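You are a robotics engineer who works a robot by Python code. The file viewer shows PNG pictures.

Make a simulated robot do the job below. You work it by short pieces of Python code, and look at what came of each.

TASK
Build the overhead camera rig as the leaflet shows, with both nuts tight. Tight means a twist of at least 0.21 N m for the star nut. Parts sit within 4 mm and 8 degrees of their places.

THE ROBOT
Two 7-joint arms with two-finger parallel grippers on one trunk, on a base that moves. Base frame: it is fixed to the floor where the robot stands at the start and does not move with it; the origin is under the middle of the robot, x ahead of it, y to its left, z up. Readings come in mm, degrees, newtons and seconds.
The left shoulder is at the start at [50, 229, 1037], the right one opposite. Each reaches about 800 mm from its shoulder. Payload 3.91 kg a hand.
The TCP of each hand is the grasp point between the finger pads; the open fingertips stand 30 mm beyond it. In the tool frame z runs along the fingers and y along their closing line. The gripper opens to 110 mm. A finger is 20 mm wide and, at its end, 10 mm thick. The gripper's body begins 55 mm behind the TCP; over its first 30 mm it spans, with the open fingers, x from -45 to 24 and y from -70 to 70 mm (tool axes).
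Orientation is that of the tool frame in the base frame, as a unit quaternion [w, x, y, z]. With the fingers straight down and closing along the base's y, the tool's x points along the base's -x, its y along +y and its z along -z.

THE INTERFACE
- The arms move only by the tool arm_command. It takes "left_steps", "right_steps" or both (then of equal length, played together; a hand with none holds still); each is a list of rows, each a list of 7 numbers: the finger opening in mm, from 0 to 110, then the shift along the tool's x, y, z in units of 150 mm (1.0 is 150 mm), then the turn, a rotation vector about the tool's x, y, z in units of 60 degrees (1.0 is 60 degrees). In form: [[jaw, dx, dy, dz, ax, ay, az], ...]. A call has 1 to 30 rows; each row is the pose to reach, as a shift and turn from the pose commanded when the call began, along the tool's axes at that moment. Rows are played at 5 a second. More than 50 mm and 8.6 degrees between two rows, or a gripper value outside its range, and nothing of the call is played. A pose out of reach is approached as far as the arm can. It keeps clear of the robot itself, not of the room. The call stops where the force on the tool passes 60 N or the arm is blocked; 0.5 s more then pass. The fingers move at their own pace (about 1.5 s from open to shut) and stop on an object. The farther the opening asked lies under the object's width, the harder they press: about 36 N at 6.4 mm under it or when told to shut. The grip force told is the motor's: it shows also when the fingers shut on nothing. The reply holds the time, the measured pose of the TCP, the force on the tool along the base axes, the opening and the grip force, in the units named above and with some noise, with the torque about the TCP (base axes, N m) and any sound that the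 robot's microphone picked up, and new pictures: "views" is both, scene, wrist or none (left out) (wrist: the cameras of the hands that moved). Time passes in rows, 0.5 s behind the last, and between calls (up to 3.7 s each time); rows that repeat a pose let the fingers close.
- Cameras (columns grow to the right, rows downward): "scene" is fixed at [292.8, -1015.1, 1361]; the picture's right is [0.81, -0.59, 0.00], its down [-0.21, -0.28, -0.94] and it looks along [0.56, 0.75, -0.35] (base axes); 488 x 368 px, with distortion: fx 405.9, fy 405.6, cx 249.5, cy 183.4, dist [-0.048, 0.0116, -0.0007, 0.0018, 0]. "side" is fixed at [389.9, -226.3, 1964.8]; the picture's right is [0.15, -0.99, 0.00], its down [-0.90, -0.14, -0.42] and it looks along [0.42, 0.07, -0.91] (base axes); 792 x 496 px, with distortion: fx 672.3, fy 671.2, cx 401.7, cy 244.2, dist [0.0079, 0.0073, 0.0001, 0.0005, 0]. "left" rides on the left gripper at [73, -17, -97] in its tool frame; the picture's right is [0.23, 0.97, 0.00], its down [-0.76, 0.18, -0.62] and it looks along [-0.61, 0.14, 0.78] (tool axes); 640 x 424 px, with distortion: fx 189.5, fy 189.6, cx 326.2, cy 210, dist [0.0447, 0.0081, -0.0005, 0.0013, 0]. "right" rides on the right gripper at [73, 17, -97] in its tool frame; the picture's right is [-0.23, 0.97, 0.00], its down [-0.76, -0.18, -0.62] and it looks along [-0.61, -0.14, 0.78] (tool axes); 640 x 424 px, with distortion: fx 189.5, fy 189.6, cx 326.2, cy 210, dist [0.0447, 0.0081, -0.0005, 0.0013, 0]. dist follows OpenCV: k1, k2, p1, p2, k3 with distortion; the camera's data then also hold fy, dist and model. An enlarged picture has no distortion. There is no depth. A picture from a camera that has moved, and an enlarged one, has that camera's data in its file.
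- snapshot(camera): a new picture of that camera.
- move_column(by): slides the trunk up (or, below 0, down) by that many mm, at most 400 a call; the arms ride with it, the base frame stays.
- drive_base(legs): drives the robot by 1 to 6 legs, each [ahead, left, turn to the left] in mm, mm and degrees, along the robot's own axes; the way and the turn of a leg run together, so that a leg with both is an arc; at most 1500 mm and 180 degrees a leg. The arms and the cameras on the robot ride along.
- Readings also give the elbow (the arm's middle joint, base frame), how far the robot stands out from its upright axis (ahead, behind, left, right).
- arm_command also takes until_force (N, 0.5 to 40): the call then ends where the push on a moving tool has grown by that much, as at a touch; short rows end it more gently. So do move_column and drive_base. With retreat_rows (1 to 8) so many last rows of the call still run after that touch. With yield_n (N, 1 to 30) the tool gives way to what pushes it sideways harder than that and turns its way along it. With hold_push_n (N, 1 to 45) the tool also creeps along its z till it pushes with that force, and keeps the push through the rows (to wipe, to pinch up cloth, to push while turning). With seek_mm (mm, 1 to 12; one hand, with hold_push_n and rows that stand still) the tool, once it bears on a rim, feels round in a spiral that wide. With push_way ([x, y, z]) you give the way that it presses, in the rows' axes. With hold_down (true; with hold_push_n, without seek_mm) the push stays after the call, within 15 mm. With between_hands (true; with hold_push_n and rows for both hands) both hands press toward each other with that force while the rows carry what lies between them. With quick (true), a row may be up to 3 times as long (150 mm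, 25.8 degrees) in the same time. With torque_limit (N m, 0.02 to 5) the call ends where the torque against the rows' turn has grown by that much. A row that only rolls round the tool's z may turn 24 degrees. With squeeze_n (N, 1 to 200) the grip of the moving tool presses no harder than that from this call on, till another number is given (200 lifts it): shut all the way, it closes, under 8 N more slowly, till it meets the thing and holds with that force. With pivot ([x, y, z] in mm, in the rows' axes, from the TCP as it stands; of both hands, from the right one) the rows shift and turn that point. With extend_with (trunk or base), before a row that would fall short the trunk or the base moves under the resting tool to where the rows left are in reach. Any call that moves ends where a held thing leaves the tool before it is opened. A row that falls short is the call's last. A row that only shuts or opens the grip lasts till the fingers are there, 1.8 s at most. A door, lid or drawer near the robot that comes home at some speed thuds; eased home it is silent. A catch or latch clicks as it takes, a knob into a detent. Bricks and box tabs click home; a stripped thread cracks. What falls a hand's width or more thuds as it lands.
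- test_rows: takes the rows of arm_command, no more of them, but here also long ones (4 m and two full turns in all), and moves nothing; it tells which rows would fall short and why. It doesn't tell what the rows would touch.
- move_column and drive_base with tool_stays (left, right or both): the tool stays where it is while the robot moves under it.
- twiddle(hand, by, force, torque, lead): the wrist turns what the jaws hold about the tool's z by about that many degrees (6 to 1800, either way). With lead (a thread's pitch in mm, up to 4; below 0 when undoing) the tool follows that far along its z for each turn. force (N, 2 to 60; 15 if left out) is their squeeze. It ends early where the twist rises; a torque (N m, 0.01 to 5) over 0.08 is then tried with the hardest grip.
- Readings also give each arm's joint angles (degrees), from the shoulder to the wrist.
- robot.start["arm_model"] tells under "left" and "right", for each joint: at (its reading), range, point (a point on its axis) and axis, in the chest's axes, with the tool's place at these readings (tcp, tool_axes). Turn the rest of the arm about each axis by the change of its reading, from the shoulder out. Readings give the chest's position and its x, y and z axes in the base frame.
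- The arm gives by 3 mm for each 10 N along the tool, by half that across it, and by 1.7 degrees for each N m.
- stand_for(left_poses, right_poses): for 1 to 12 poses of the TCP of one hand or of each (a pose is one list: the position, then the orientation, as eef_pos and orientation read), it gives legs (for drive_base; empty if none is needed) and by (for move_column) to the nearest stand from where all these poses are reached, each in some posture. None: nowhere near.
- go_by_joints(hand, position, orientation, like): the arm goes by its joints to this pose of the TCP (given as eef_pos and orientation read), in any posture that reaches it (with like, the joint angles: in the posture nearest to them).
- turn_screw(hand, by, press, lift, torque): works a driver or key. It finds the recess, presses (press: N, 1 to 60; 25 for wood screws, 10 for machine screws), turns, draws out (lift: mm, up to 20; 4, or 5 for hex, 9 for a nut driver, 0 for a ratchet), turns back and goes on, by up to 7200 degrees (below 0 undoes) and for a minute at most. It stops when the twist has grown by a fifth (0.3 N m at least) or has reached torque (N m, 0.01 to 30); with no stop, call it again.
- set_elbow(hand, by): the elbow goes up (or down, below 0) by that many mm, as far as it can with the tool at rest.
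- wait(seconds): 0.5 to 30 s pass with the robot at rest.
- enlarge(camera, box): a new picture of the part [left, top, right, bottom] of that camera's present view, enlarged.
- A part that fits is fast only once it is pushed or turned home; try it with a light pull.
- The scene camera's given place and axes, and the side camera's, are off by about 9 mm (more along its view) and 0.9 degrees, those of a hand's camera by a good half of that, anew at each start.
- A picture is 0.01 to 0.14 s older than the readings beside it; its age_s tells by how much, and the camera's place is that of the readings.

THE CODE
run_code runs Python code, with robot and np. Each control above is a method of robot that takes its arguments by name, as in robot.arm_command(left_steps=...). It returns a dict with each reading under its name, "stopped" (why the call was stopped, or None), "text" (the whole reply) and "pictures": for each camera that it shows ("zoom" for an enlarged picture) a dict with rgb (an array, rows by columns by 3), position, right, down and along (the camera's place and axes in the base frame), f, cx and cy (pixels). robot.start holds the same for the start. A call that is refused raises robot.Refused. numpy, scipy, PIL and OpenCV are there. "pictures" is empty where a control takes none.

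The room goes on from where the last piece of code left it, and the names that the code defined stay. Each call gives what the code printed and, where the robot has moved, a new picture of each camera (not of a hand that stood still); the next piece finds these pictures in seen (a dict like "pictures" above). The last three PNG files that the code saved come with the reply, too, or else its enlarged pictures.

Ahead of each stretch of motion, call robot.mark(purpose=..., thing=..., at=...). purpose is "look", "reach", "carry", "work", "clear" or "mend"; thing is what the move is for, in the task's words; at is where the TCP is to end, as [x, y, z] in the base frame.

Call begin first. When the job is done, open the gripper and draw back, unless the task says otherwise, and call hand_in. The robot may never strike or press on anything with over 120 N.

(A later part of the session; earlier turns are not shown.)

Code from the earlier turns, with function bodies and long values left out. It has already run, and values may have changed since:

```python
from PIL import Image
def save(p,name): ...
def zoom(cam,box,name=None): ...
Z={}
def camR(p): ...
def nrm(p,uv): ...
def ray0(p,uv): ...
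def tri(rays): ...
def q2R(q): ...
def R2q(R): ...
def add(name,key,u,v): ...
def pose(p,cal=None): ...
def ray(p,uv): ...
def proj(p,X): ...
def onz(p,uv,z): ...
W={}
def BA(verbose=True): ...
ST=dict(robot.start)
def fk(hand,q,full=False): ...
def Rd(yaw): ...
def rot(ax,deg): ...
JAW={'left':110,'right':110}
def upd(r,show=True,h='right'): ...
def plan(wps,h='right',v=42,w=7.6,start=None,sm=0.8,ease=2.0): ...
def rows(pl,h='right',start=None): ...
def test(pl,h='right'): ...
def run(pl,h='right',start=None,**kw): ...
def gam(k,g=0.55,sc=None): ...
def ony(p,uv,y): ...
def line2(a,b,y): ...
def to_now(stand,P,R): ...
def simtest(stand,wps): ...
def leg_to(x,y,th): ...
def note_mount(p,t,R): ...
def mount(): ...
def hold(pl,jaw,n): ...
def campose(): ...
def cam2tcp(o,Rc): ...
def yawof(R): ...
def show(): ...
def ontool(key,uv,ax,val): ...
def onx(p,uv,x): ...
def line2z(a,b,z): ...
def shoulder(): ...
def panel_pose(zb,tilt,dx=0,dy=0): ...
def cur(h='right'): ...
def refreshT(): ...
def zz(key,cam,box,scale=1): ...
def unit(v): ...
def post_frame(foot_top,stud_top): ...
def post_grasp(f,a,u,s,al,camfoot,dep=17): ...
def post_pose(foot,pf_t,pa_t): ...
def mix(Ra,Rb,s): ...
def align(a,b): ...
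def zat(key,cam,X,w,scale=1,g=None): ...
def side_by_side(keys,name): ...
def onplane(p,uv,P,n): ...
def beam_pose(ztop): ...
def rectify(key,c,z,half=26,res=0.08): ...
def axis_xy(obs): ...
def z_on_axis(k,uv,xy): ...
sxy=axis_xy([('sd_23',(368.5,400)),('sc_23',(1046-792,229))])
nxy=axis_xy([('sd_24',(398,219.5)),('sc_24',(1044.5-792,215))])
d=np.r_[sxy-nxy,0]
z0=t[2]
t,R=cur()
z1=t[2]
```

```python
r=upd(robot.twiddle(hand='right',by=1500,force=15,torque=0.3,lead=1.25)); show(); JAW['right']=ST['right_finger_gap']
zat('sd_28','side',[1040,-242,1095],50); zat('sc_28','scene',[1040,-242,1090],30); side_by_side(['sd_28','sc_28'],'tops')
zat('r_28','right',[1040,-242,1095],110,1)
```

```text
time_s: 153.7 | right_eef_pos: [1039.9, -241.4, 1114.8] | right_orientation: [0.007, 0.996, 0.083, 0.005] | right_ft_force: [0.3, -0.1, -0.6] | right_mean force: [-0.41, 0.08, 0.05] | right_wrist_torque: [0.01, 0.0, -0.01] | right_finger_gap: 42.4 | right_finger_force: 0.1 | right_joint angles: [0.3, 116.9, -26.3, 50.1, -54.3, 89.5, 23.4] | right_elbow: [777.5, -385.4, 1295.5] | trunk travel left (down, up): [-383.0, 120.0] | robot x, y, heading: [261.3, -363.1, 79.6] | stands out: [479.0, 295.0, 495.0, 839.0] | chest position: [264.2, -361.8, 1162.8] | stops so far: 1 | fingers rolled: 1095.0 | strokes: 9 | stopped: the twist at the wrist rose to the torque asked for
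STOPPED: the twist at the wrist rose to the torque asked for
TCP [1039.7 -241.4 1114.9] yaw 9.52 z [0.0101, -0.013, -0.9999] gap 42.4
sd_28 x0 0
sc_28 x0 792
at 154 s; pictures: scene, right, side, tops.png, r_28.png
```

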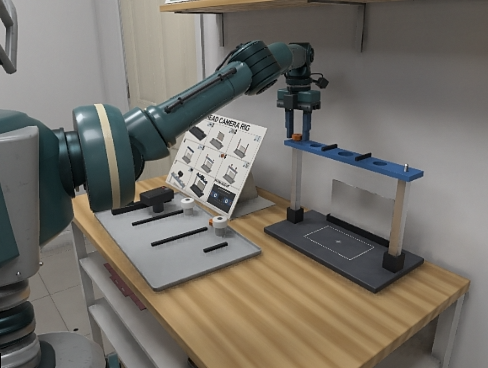

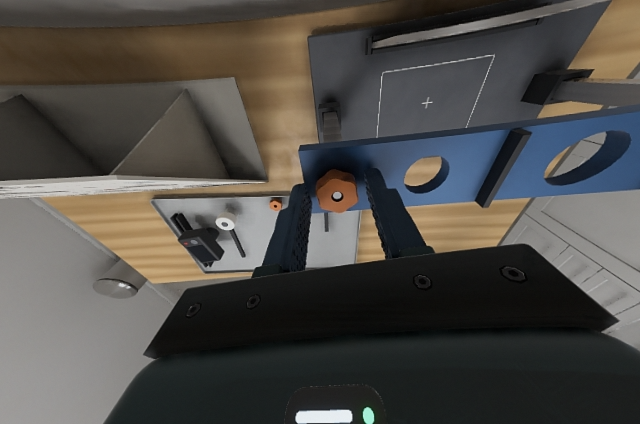

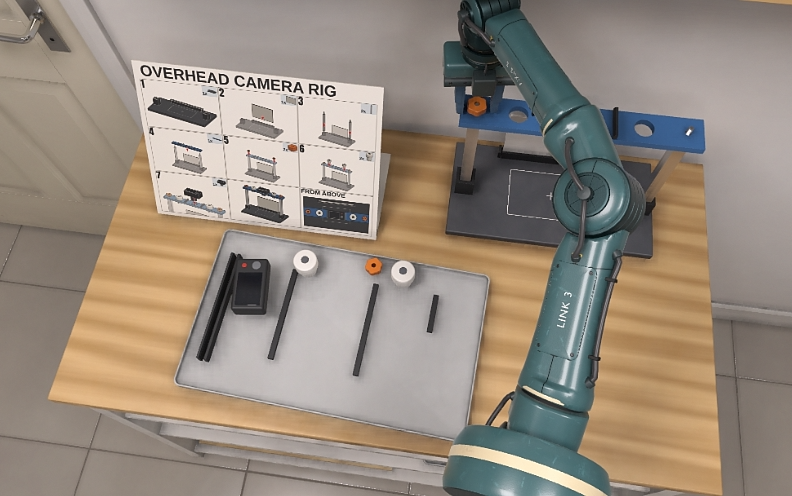

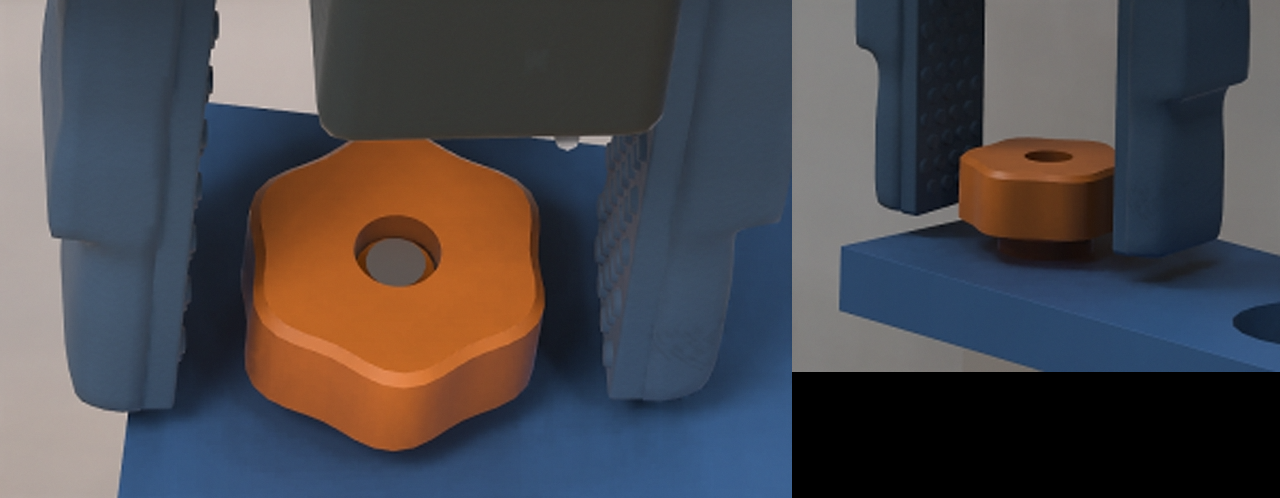

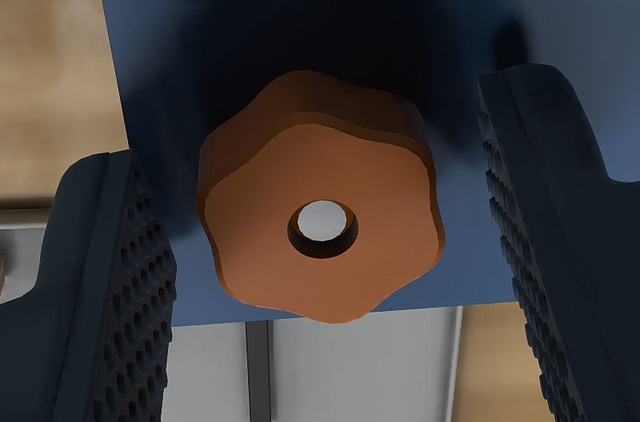

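```python
nL,e=tri([ray('sd_28',(397.5,251)),ray('sc_28',(1048-792,156))]); print(nL,e)
print('beam corner',tri([ray('sd_19l',(228,387)),ray('sc_19l',(908-792,185))]), onx('sc_28',(841-792,246),1011.5))
zat('sd_nL2','side',nL,66)
Image.fromarray(np.hstack([rectify('sd_nL2',nL,nL[2]),rectify('r_28',nL,nL[2])])).save('nuts.png')
zat('sc_rim','scene',[865,-230,828],60,2)
zat('sd_rim','side',[865,-230,828],110,1)
```

```text
[1040.3 -241.7 1096.1] [np.float64(0.1750418827774455), np.float64(0.1750418827777363)]
beam corner (array([1011.5, -217.9, 1079.6]), [np.float64(0.16595748318015188), np.float64(0.16595748318020936)]) [1011.5 -219.4 1079.8]
at 154 s; pictures: nuts.png, sc_rim.png, sd_rim.png
```

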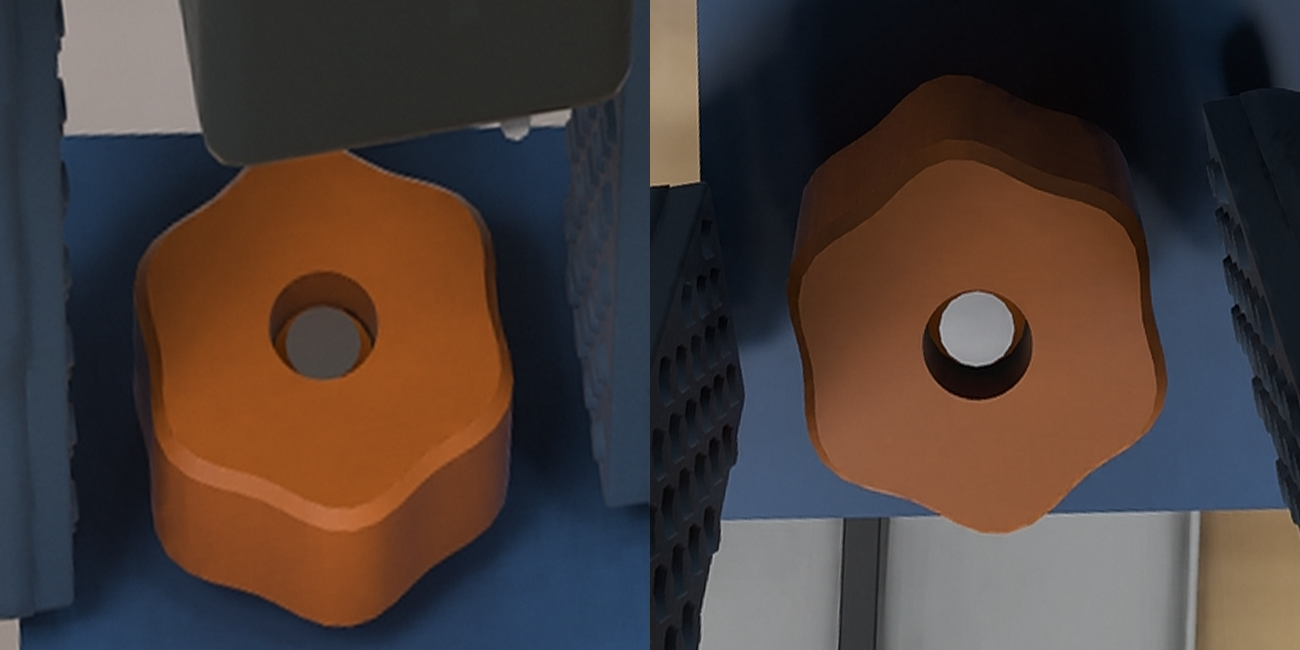

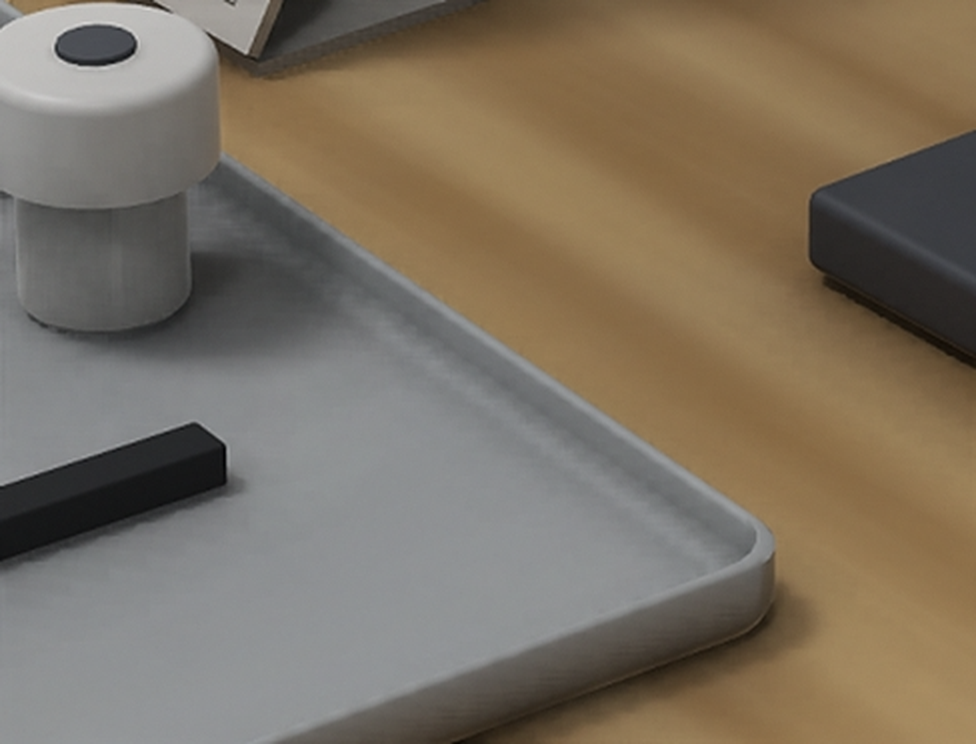

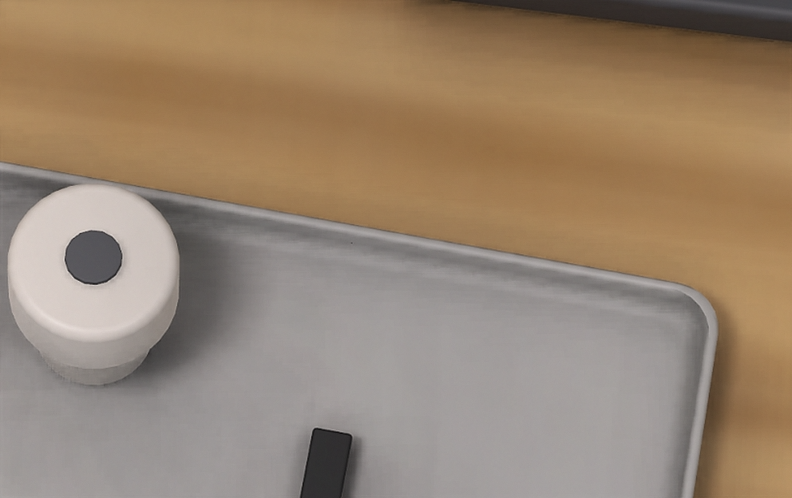

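```python
print('rim',[line2(('sc_rim',(230,160),(750,524)),('sd_rim',(0,167),(680,287)),y) for y in (-100,-200)], tri([ray('sc_rim',(765,543)),ray('sd_rim',(706,301))]))
print('lampR',W['lampR'],tri([ray('sc_rim',(96,44)),ray('sd_rim',(93.5,257))])[0],onz('sd_rim',(8,262),866),onz('sd_rim',(180,265),866))
xy=W['lampR'][:2]; o,_=pose(Z['sc_rim']); dn=unit(o[:2]-xy)
print('head bottom',z_on_axis('sc_rim',(100,208),xy+21*dn),'foot',z_on_axis('sc_rim',(105,332),xy+15*dn),'stem',[np.cross(unit(ray('sc_rim',uv)[1][:2]),xy-o[:2]) for uv in [(17,280),(191,280),(220,120)]])
for yaw in (114,54,174):
    R=Rd(yaw); pts=[np.r_[W['nutR'][:2],0]+R@[x,y,0] for x in (-10,10) for y in (-28,28)]; print(yaw,max(p[0] for p in pts),min(np.linalg.norm((np.r_[W['nutR'][:2],0]+R@[x,y,0])[:2]-xy) for x in np.linspace(-10,10,9) for y in (-33,33))-21)
```

```text
rim [array([ 871.6, -100. ,  834.5]), array([ 868.6, -200. ,  833.1])] (array([ 861.4, -306.8,  834. ]), [np.float64(0.25000854561117286), np.float64(0.25000854561155844)])
lampR [ 834.6 -155.9  872.3] [ 834.5 -156.1  872.4] [ 832.5 -135.2  866. ] [ 838.1 -176.8  866. ]
head bottom 851.5891306006021 foot 824.6952549468202 stem [array(-15.1), array(15.1), array(21.)]
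114 879.4898831980612 14.242187734456067
54 878.3735723187335 25.073243880216587
174 862.7152598784874 3.4060860421192807
at 154 s; pictures: none, as the robot has not moved
```

```python
Pg=np.r_[W['nutR'][:2],859.3]; Rg=Rd(174)
robot.mark(purpose='reach',thing='star nut for the right post',at=Pg.tolist())
t,R=cur(); JAW['right']=42.4
pl=plan([(t+[0,0,24],R,42.4,18),(t+[-30,3,34],Rd(28),42.4),([920,-190,1100],Rd(85),42.4),([860,-115,985],Rd(150),36),(Pg+[0,1,80],Rg,36),(Pg+[0,0.5,46],Rg,36,24)],w=8.2)
pl=[(p,R_,42.4 if j>39 else 36) for p,R_,j in pl]
if test(pl+[(Pg,Rg,36)]).startswith('every'): r=run(pl); show()
zat('r_30','right',W['nutR'],220,2)
```

```text
26 rows: every row is in reach
time_s: 159.1 | right_eef_pos: [849.5, -99.6, 905.0] | right_orientation: [-0.004, 0.052, 0.999, 0.0] | right_ft_force: [-0.8, -0.5, -1.0] | right_wrist_torque: [0.0, -0.01, 0.03] | right_finger_gap: 36.2 | right_finger_force: 0.0 | right_joint angles: [13.9, 89.6, -25.7, 95.6, -91.1, 78.4, -88.7] | right_elbow: [805.0, -389.8, 1153.4] | right joints allow a turn about the tool's z of: [260.0, -80.0] | trunk travel left (down, up): [-383.0, 120.0] | robot x, y, heading: [261.3, -363.1, 79.6] | stands out: [479.0, 295.0, 495.0, 590.0] | chest position: [264.2, -361.8, 1162.8] | stops so far: 1
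TCP [849.2 -99.8 905.4] yaw 174.01 z [-0.0081, -0.0008, -1.0] gap 36.2
at 159 s; pictures: scene, right, side, r_30.png
```

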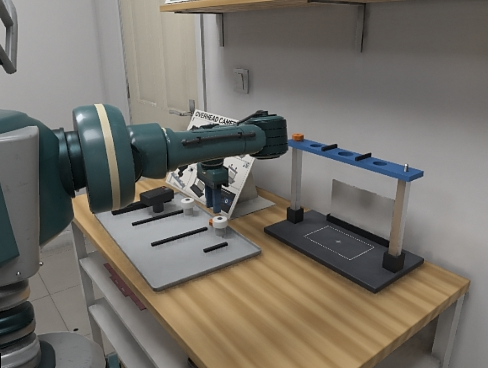

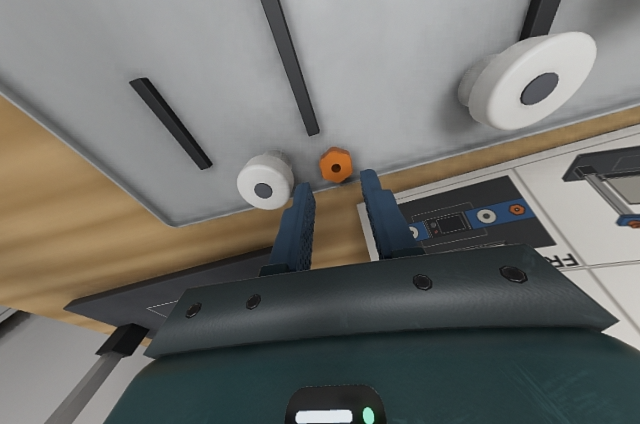

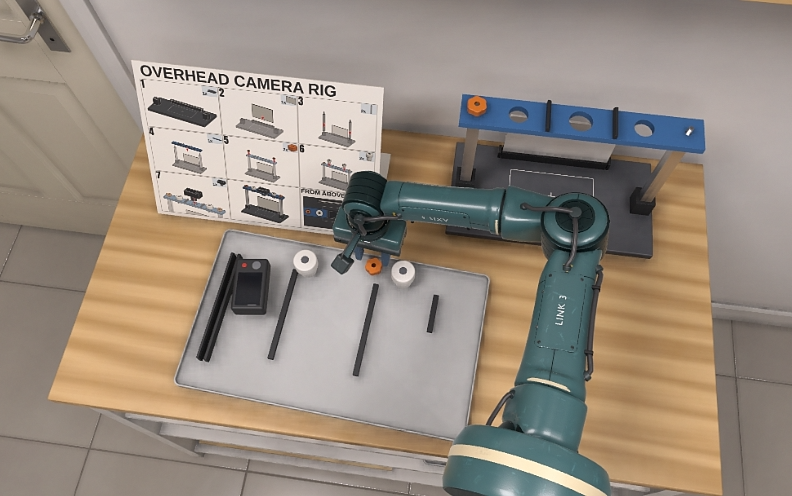

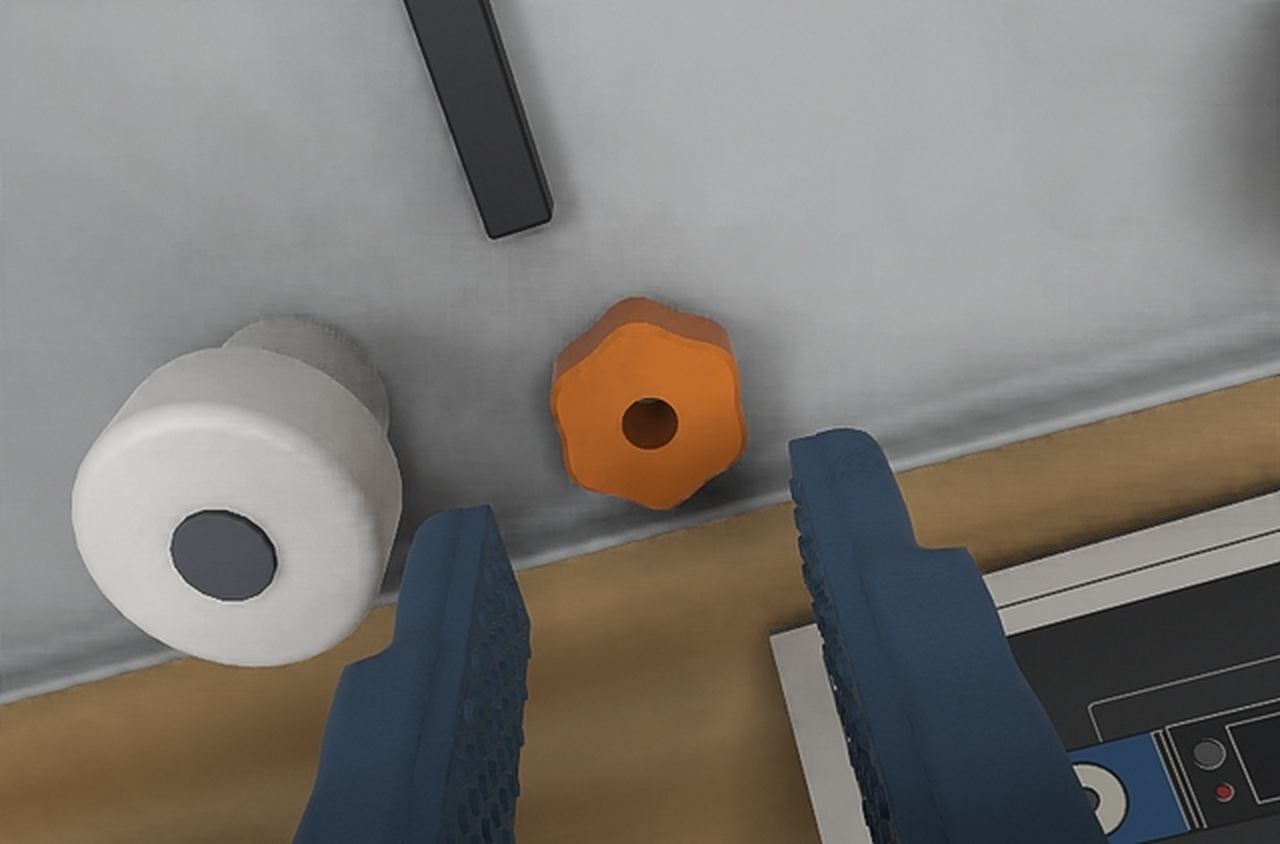

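```python
t,R=cur(); nn=onz('r_30',(650,424),W['nutR'][2]); print(nn,W['nutR'],'lamp in tool',ontool('r_30',(223,558),2,t[2]-872.3),'finger outer',ontool('r_30',(343,668),0,8),ontool('r_30',(293,843),0,8),ontool('r_30',(412,540),0,8))
Pg=np.r_[(nn[:2]+W['nutR'][:2])/2+[0,0.4],859.3]
r=run(plan([(Pg+[0,0,32],Rg,36,12),(Pg,Rg,36,12)])); show()
zat('r_31','right',W['nutR'],160,1)
```

```text
[850.7 -99.5 840.2] [849.8 -99.7 840.2] lamp in tool [  7.8 -57.4  33.1] finger outer [  8.  -34.    2.3] [  8.  -33.9 -23.6] [  8.  -29.5  27.1]
time_s: 160.8 | right_eef_pos: [848.3, -100.7, 859.4] | right_orientation: [0.002, 0.052, 0.999, 0.0] | right_ft_force: [-1.0, -0.4, -0.3] | right_wrist_torque: [0.0, -0.01, -0.04] | right_finger_gap: 36.2 | right_finger_force: 0.1 | right_joint angles: [11.9, 85.3, -28.0, 93.6, -96.1, 74.3, -88.4] | right_elbow: [803.8, -386.5, 1130.9] | right joints allow a turn about the tool's z of: [260.0, -80.0] | trunk travel left (down, up): [-383.0, 120.0] | robot x, y, heading: [261.3, -363.1, 79.6] | stands out: [479.0, 295.0, 495.0, 590.0] | chest position: [264.2, -361.9, 1162.8] | stops so far: 1
TCP [ 848.1 -100.8  858.8] yaw 174.01 z [0.0041, -0.0009, -1.0] gap 36.2
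at 161 s; pictures: scene, right, side, r_31.png
```

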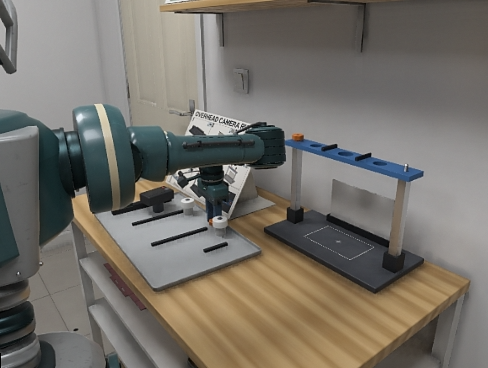

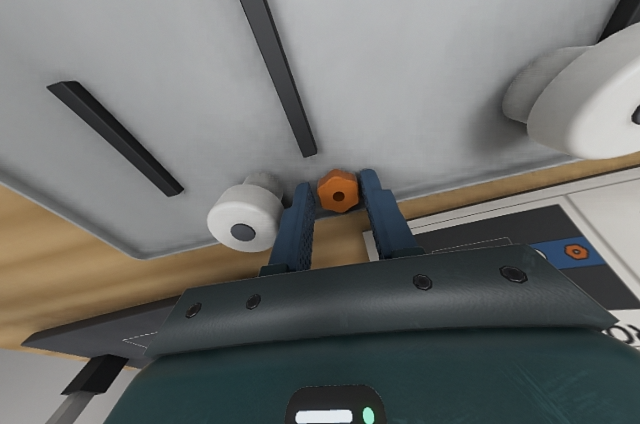

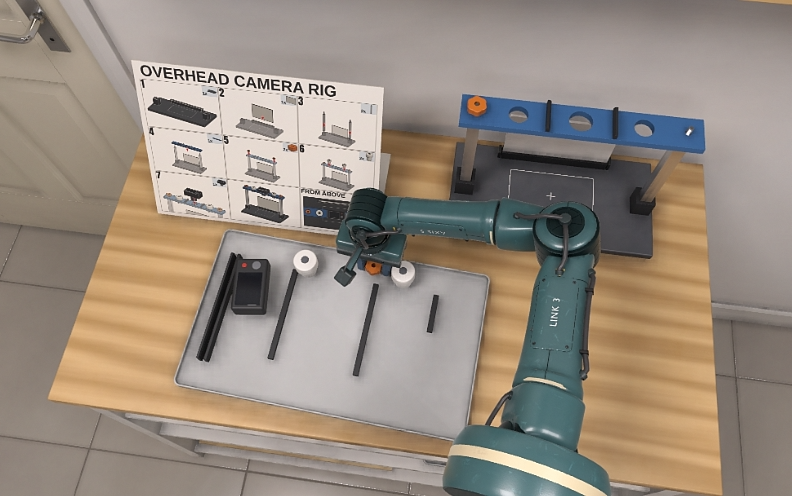

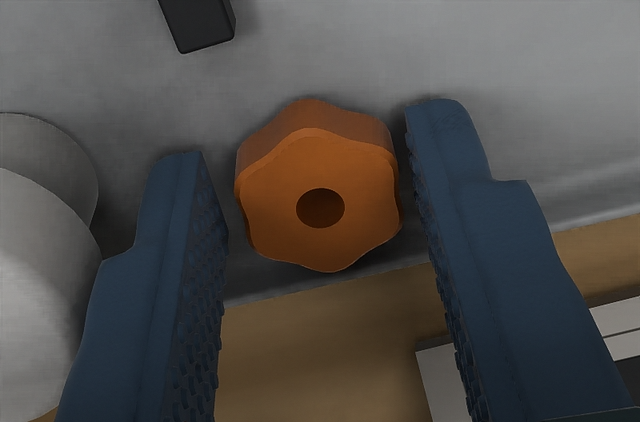

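```python
t,R=cur(); n_t=ontool('r_31',(320.5,208.5),2,t[2]-W['nutR'][2]); print(n_t)
d=R@np.array([n_t[0]+0.5,n_t[1],0])
r=run([(t+d,R,36.2),(t+d,R,0),(t+d,R,0)]); show(); t,R=cur(); zn=t[2]-W['nutR'][2]
robot.mark(purpose='carry',thing='star nut onto the right stud',at=[1046,-572,1119])
if 22<ST['right_finger_gap']<31:
    r=upd(robot.move_column(by=105)); show()
    t,R=cur(); zat('r_32','right',t+R@[0,0,zn],110,1)
    zat('sd_32','side',[1046,-572,1090],50); zat('sc_32','scene',[1046,-572,1090],36); side_by_side(['sd_32','sc_32'],'tops')
```

```text
[-1.1  1.1 18.6]
time_s: 161.7 | right_eef_pos: [849.7, -99.0, 858.2] | right_orientation: [0.002, 0.052, 0.999, 0.0] | right_ft_force: [0.2, -0.1, -0.4] | right_mean force: [0.31, 0.09, -0.25] | right_wrist_torque: [0.0, 0.01, 0.01] | right_finger_gap: 26.5 | right_finger_force: 35.7 | right_joint angles: [12.3, 84.7, -27.9, 93.1, -96.4, 74.8, -88.7] | right_elbow: [807.8, -384.2, 1129.0] | right joints allow a turn about the tool's z of: [260.0, -80.0] | trunk travel left (down, up): [-383.0, 120.0] | robot x, y, heading: [261.3, -363.1, 79.6] | stands out: [479.0, 295.0, 495.0, 591.0] | chest position: [264.2, -361.8, 1162.8] | stops so far: 1
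TCP [849.9 -99.1 858.9] yaw 174.03 z [0.0042, -0.0002, -1.0] gap 26.5
time_s: 163.5 | right_eef_pos: [849.6, -98.4, 965.1] | right_orientation: [0.002, 0.052, 0.999, 0.0] | right_ft_force: [-0.4, -0.1, 0.0] | right_wrist_torque: [0.04, 0.02, 0.02] | right_finger_gap: 26.5 | right_finger_force: 36.6 | right_joint angles: [12.2, 84.5, -27.8, 93.0, -96.6, 74.8, -88.7] | right_elbow: [806.4, -383.5, 1235.6] | trunk travel left (down, up): [-488.0, 15.0] | robot x, y, heading: [261.3, -363.1, 79.6] | stands out: [479.0, 295.0, 495.0, 591.0] | chest position: [264.3, -361.0, 1267.8] | stops so far: 1
TCP [850.  -98.8 964.1] yaw 174.05 z [0.0036, -0.0011, -1.0] gap 26.5
sd_32 x0 0
sc_32 x0 792
at 164 s; pictures: scene, right, left, side, r_32.png, tops.png
```

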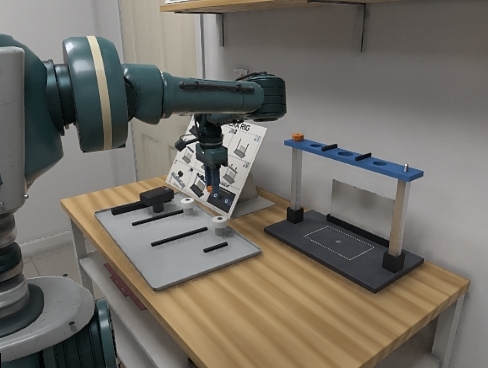

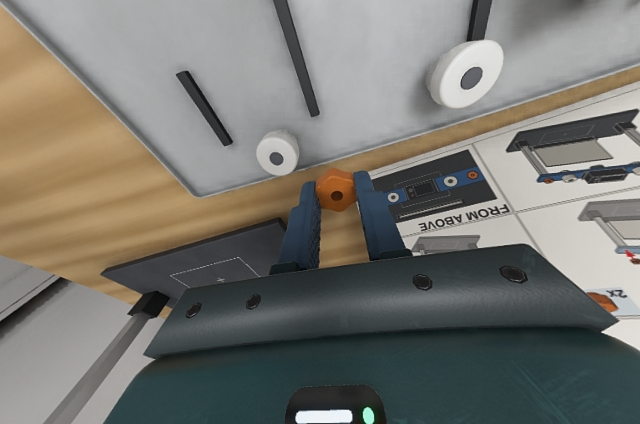

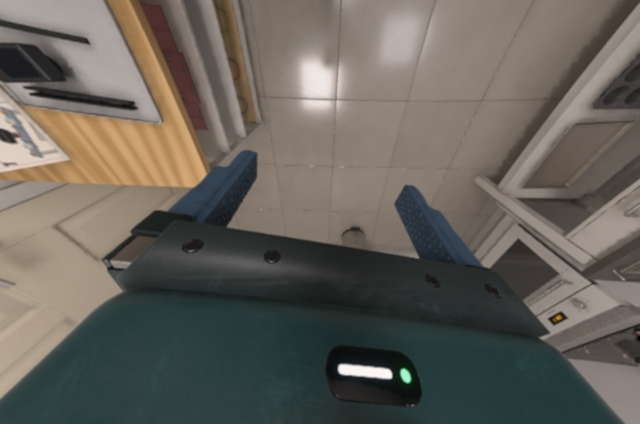

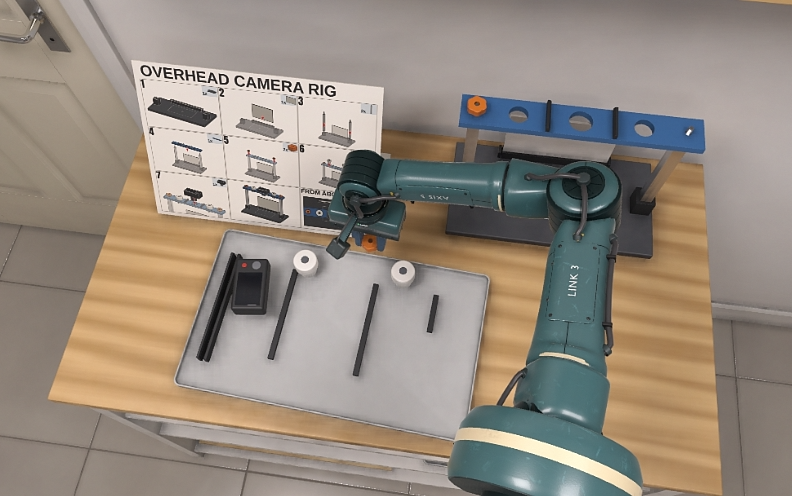

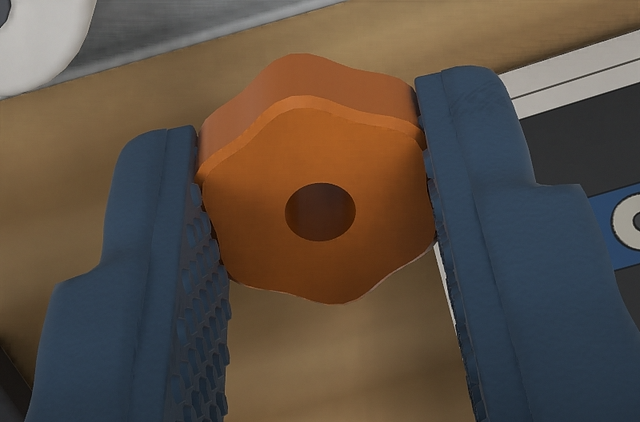

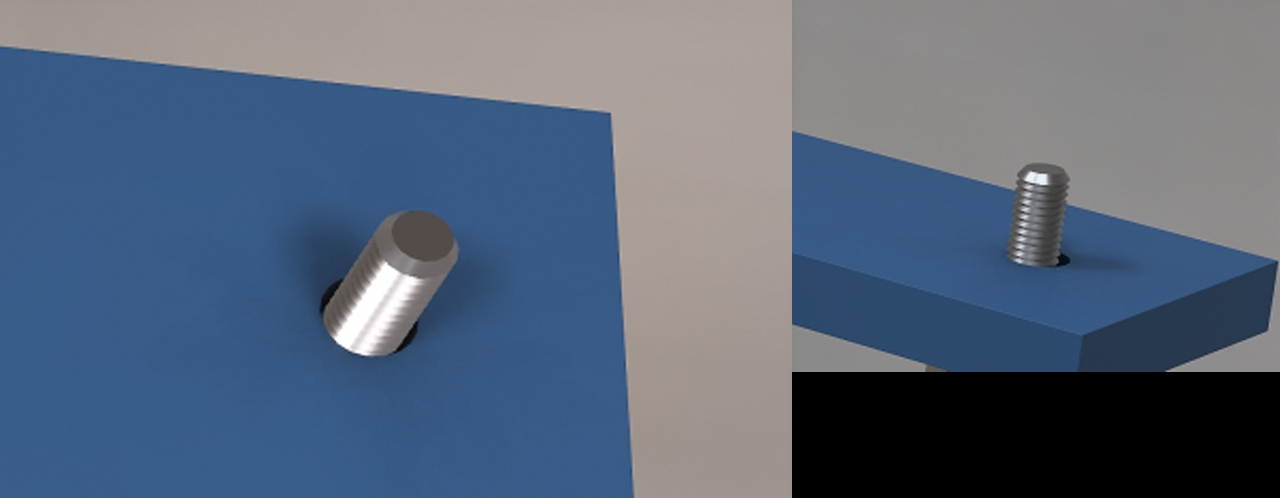

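```python
tipR,e=tri([ray('sd_32',(423,236)),ray('sc_32',(1045-792,167.5))]); print(tipR,e)
n_t=ontool('r_32',(320.5,212.5),2,zn); print(n_t)
t,R=cur(); Rh=Rd(105); Ph=np.r_[tipR[:2],1138]-Rh@[n_t[0],n_t[1],0]
pl=plan([([880,-260,1080],Rd(155),0),([965,-490,1150],Rd(118),0),(Ph+[-4,3,14],Rh,0,26),(Ph,Rh,0,10)])
if test(pl+[(Ph-[0,0,25],Rh,0)]).startswith('every'): r=run(pl); show(); print(Ph)
zat('sd_33','side',[1046,-572,1108],50); zat('sc_33','scene',[1046,-572,1100],40); side_by_side(['sd_33','sc_33'],'tops')
zat('r_33','right',[1046,-572,1100],130,2)
```

```text
[1045.8 -571.6 1094.8] [np.float64(0.17262162647432797), np.float64(0.17262162647432475)]
[-0.4 -0.  18.7]
20 rows: every row is in reach
time_s: 167.7 | right_eef_pos: [1047.4, -571.7, 1137.8] | right_orientation: [-0.002, 0.608, 0.794, 0.0] | right_ft_force: [0.8, -0.5, -0.1] | right_wrist_torque: [-0.02, -0.01, -0.01] | right_finger_gap: 26.5 | right_finger_force: 35.9 | right_joint angles: [48.2, 119.2, -100.4, 35.2, -39.2, 82.0, -115.4] | right_elbow: [755.8, -506.9, 1354.6] | right joints allow a turn about the tool's z of: [310.0, -60.0] | trunk travel left (down, up): [-488.0, 15.0] | robot x, y, heading: [261.3, -363.1, 79.6] | stands out: [479.0, 295.0, 495.0, 869.0] | chest position: [264.3, -361.2, 1267.8] | stops so far: 1
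TCP [1047.7 -570.8 1138.1] yaw 105.07 z [-0.0023, 0.0034, -1.0] gap 26.5
[1045.8 -571.3 1138. ]
sd_33 x0 0
sc_33 x0 792
at 168 s; pictures: scene, right, side, tops.png, r_33.png
```

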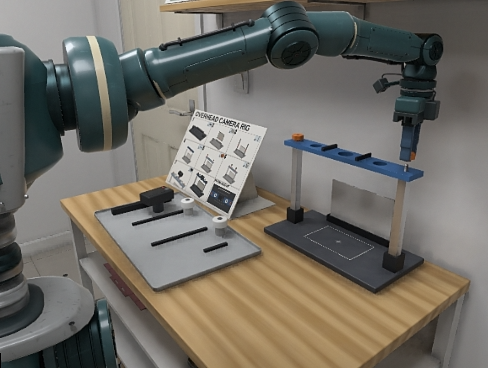

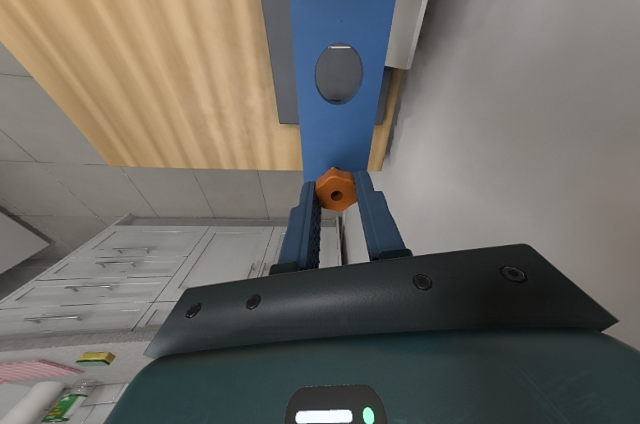

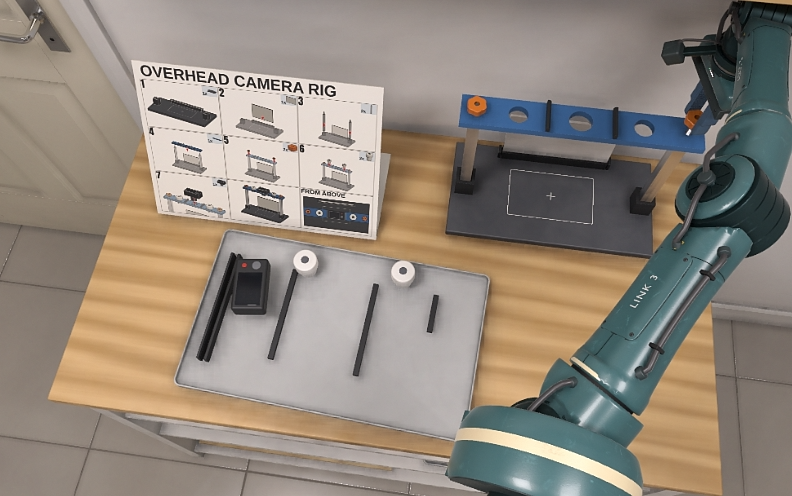

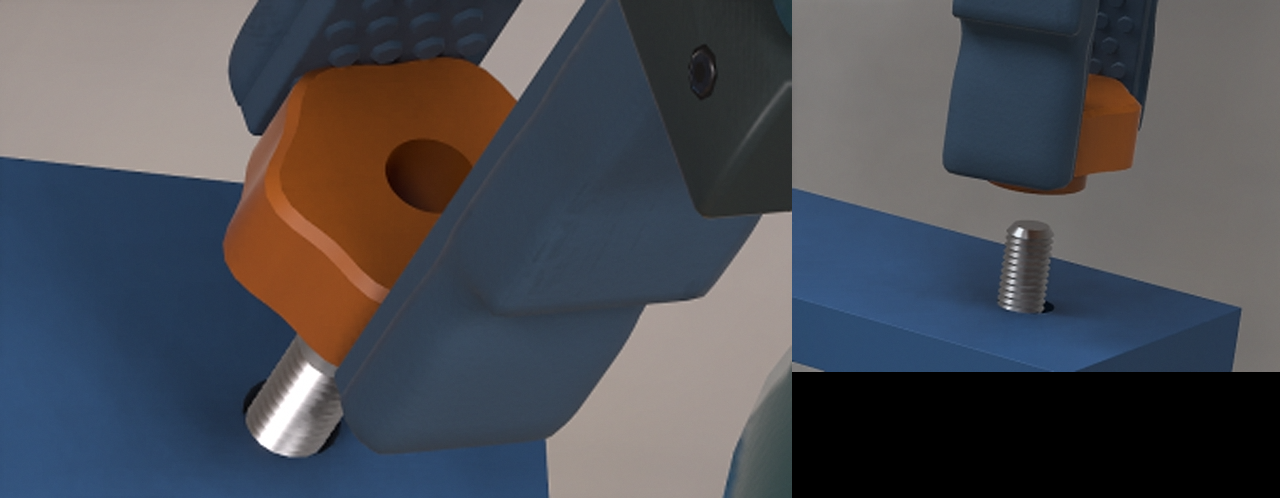

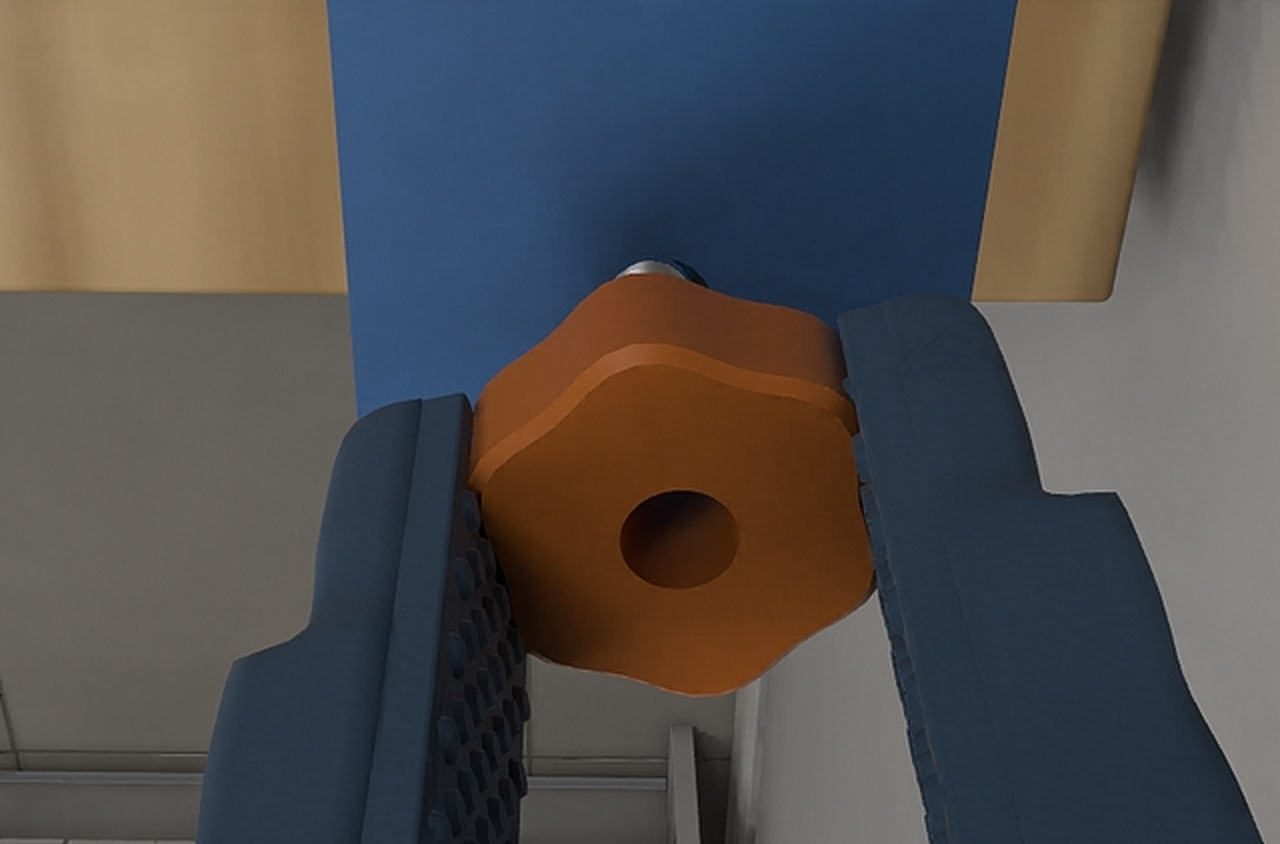

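```python
def nut_fix(ksd,uv1,ksc,uv2):
    o,d=ray(ksc,uv2); return tri([ray(ksd,uv1),(o+[0,0,16.25],d)])
n,e=nut_fix('sd_33',(431,176),'sc_33',(1036.5-792,181)); t,R=cur(); print(n,e,'pred',t+R@n_t,'stud',tipR)
d=np.r_[tipR[:2]-n[:2],0]; print(d)
r=run([(t+d*.6+[0,0,-2.5],Rh,0),(t+d+[0,0,-5],Rh,0),(t+d+[0,0,-5.5],Rh,0)]); show()
zat('sd_34','side',[1046,-572,1108],50); zat('sc_34','scene',[1046,-572,1100],40); side_by_side(['sd_34','sc_34'],'tops')
```

```text
[1047.7 -570.5 1118.5] [np.float64(0.12406524687077056), np.float64(0.12406524687079977)] pred [1047.7 -571.  1119.3] stud [1045.8 -571.6 1094.8]
[-1.9 -1.1  0. ]
time_s: 168.7 | right_eef_pos: [1045.2, -571.2, 1132.4] | right_orientation: [0.002, 0.608, 0.794, 0.002] | right_ft_force: [0.4, 0.2, 0.4] | right_wrist_torque: [-0.03, -0.02, -0.01] | right_finger_gap: 26.5 | right_finger_force: 35.9 | right_joint angles: [48.5, 120.1, -101.0, 37.7, -39.5, 80.0, -114.7] | right_elbow: [754.1, -509.2, 1354.8] | right joints allow a turn about the tool's z of: [310.0, -60.0] | trunk travel left (down, up): [-488.0, 15.0] | robot x, y, heading: [261.3, -363.1, 79.6] | stands out: [479.0, 295.0, 495.0, 867.0] | chest position: [264.2, -361.2, 1267.8] | stops so far: 1
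TCP [1044.8 -571.3 1132.7] yaw 105.10 z [0.0056, 0.0, -1.0] gap 26.5
sd_34 x0 0
sc_34 x0 792
at 169 s; pictures: scene, right, side, tops.png
```

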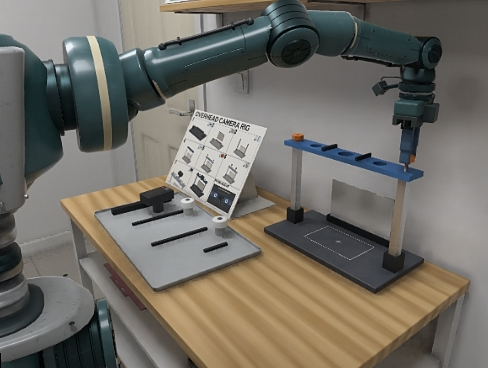

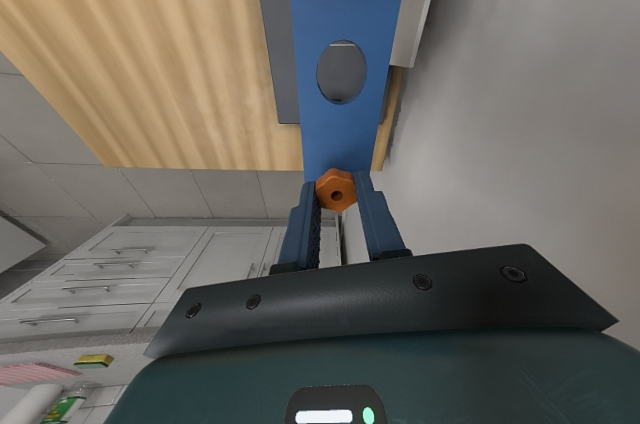

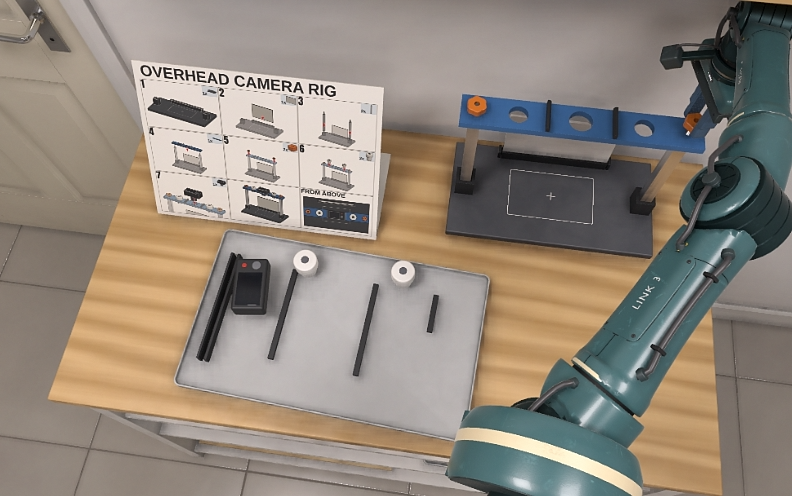

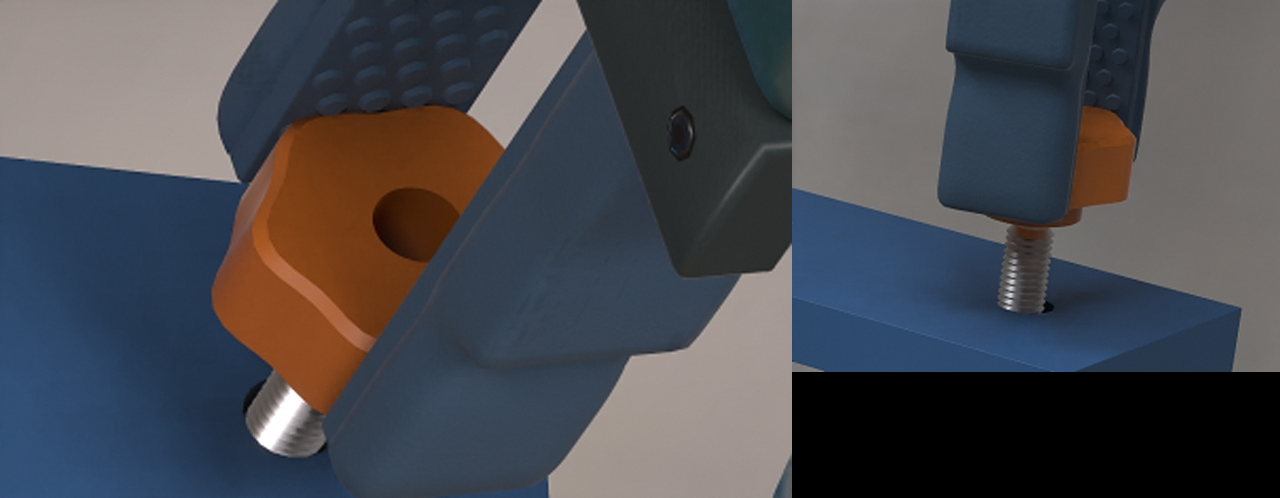

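```python
n,e=nut_fix('sd_34',(418,224.5),'sc_34',(1033-792,213.5)); print(n,e); t,R=cur(); d=np.r_[tipR[:2]-n[:2],0]; z0=t[2]; print(d)
r=run([(t+d+[0,0,-z],R,0) for z in np.arange(1.2,17,1.2)],until_force=4); show(); print('nut top',n[2]-(z0-cur()[0][2]))
zat('sd_35','side',[1046,-572,1095],50); zat('sc_35','scene',[1046,-572,1090],36); side_by_side(['sd_35','sc_35'],'tops')
```

```text
[1046.2 -571.5 1113. ] [np.float64(0.007659386692631854), np.float64(0.00765938669271913)]
[-0.4 -0.1  0. ]
time_s: 171.9 | right_eef_pos: [1043.5, -572.5, 1120.0] | right_orientation: [0.003, 0.608, 0.794, 0.001] | right_ft_force: [0.7, 0.9, 0.4] | right_wrist_torque: [0.01, -0.01, 0.02] | right_finger_gap: 26.5 | right_finger_force: 36.2 | right_joint angles: [50.1, 119.6, -102.8, 38.3, -39.6, 78.5, -114.5] | right_elbow: [754.5, -510.2, 1349.5] | right joints allow a turn about the tool's z of: [310.0, -60.0] | trunk travel left (down, up): [-489.0, 14.0] | robot x, y, heading: [261.3, -363.1, 79.6] | stands out: [479.0, 295.0, 495.0, 867.0] | chest position: [264.1, -361.2, 1267.7] | stops so far: 1 | stopped in row 14 (right hand): the force on the tool changed by as much as was asked; the commanded pose now lies on the row's line, as far along as the tool got
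STOPPED: stopped in row 14 (right hand): the force on the tool changed by as much as was asked; the commanded pose now lies on the row's line, as far along as the tool got
TCP [1044.7 -572.3 1120.6] yaw 105.06 z [0.0056, -0.002, -1.0] gap 26.5
nut top 1100.9625190410823
sd_35 x0 0
sc_35 x0 792
at 172 s; pictures: scene, right, side, tops.png
```

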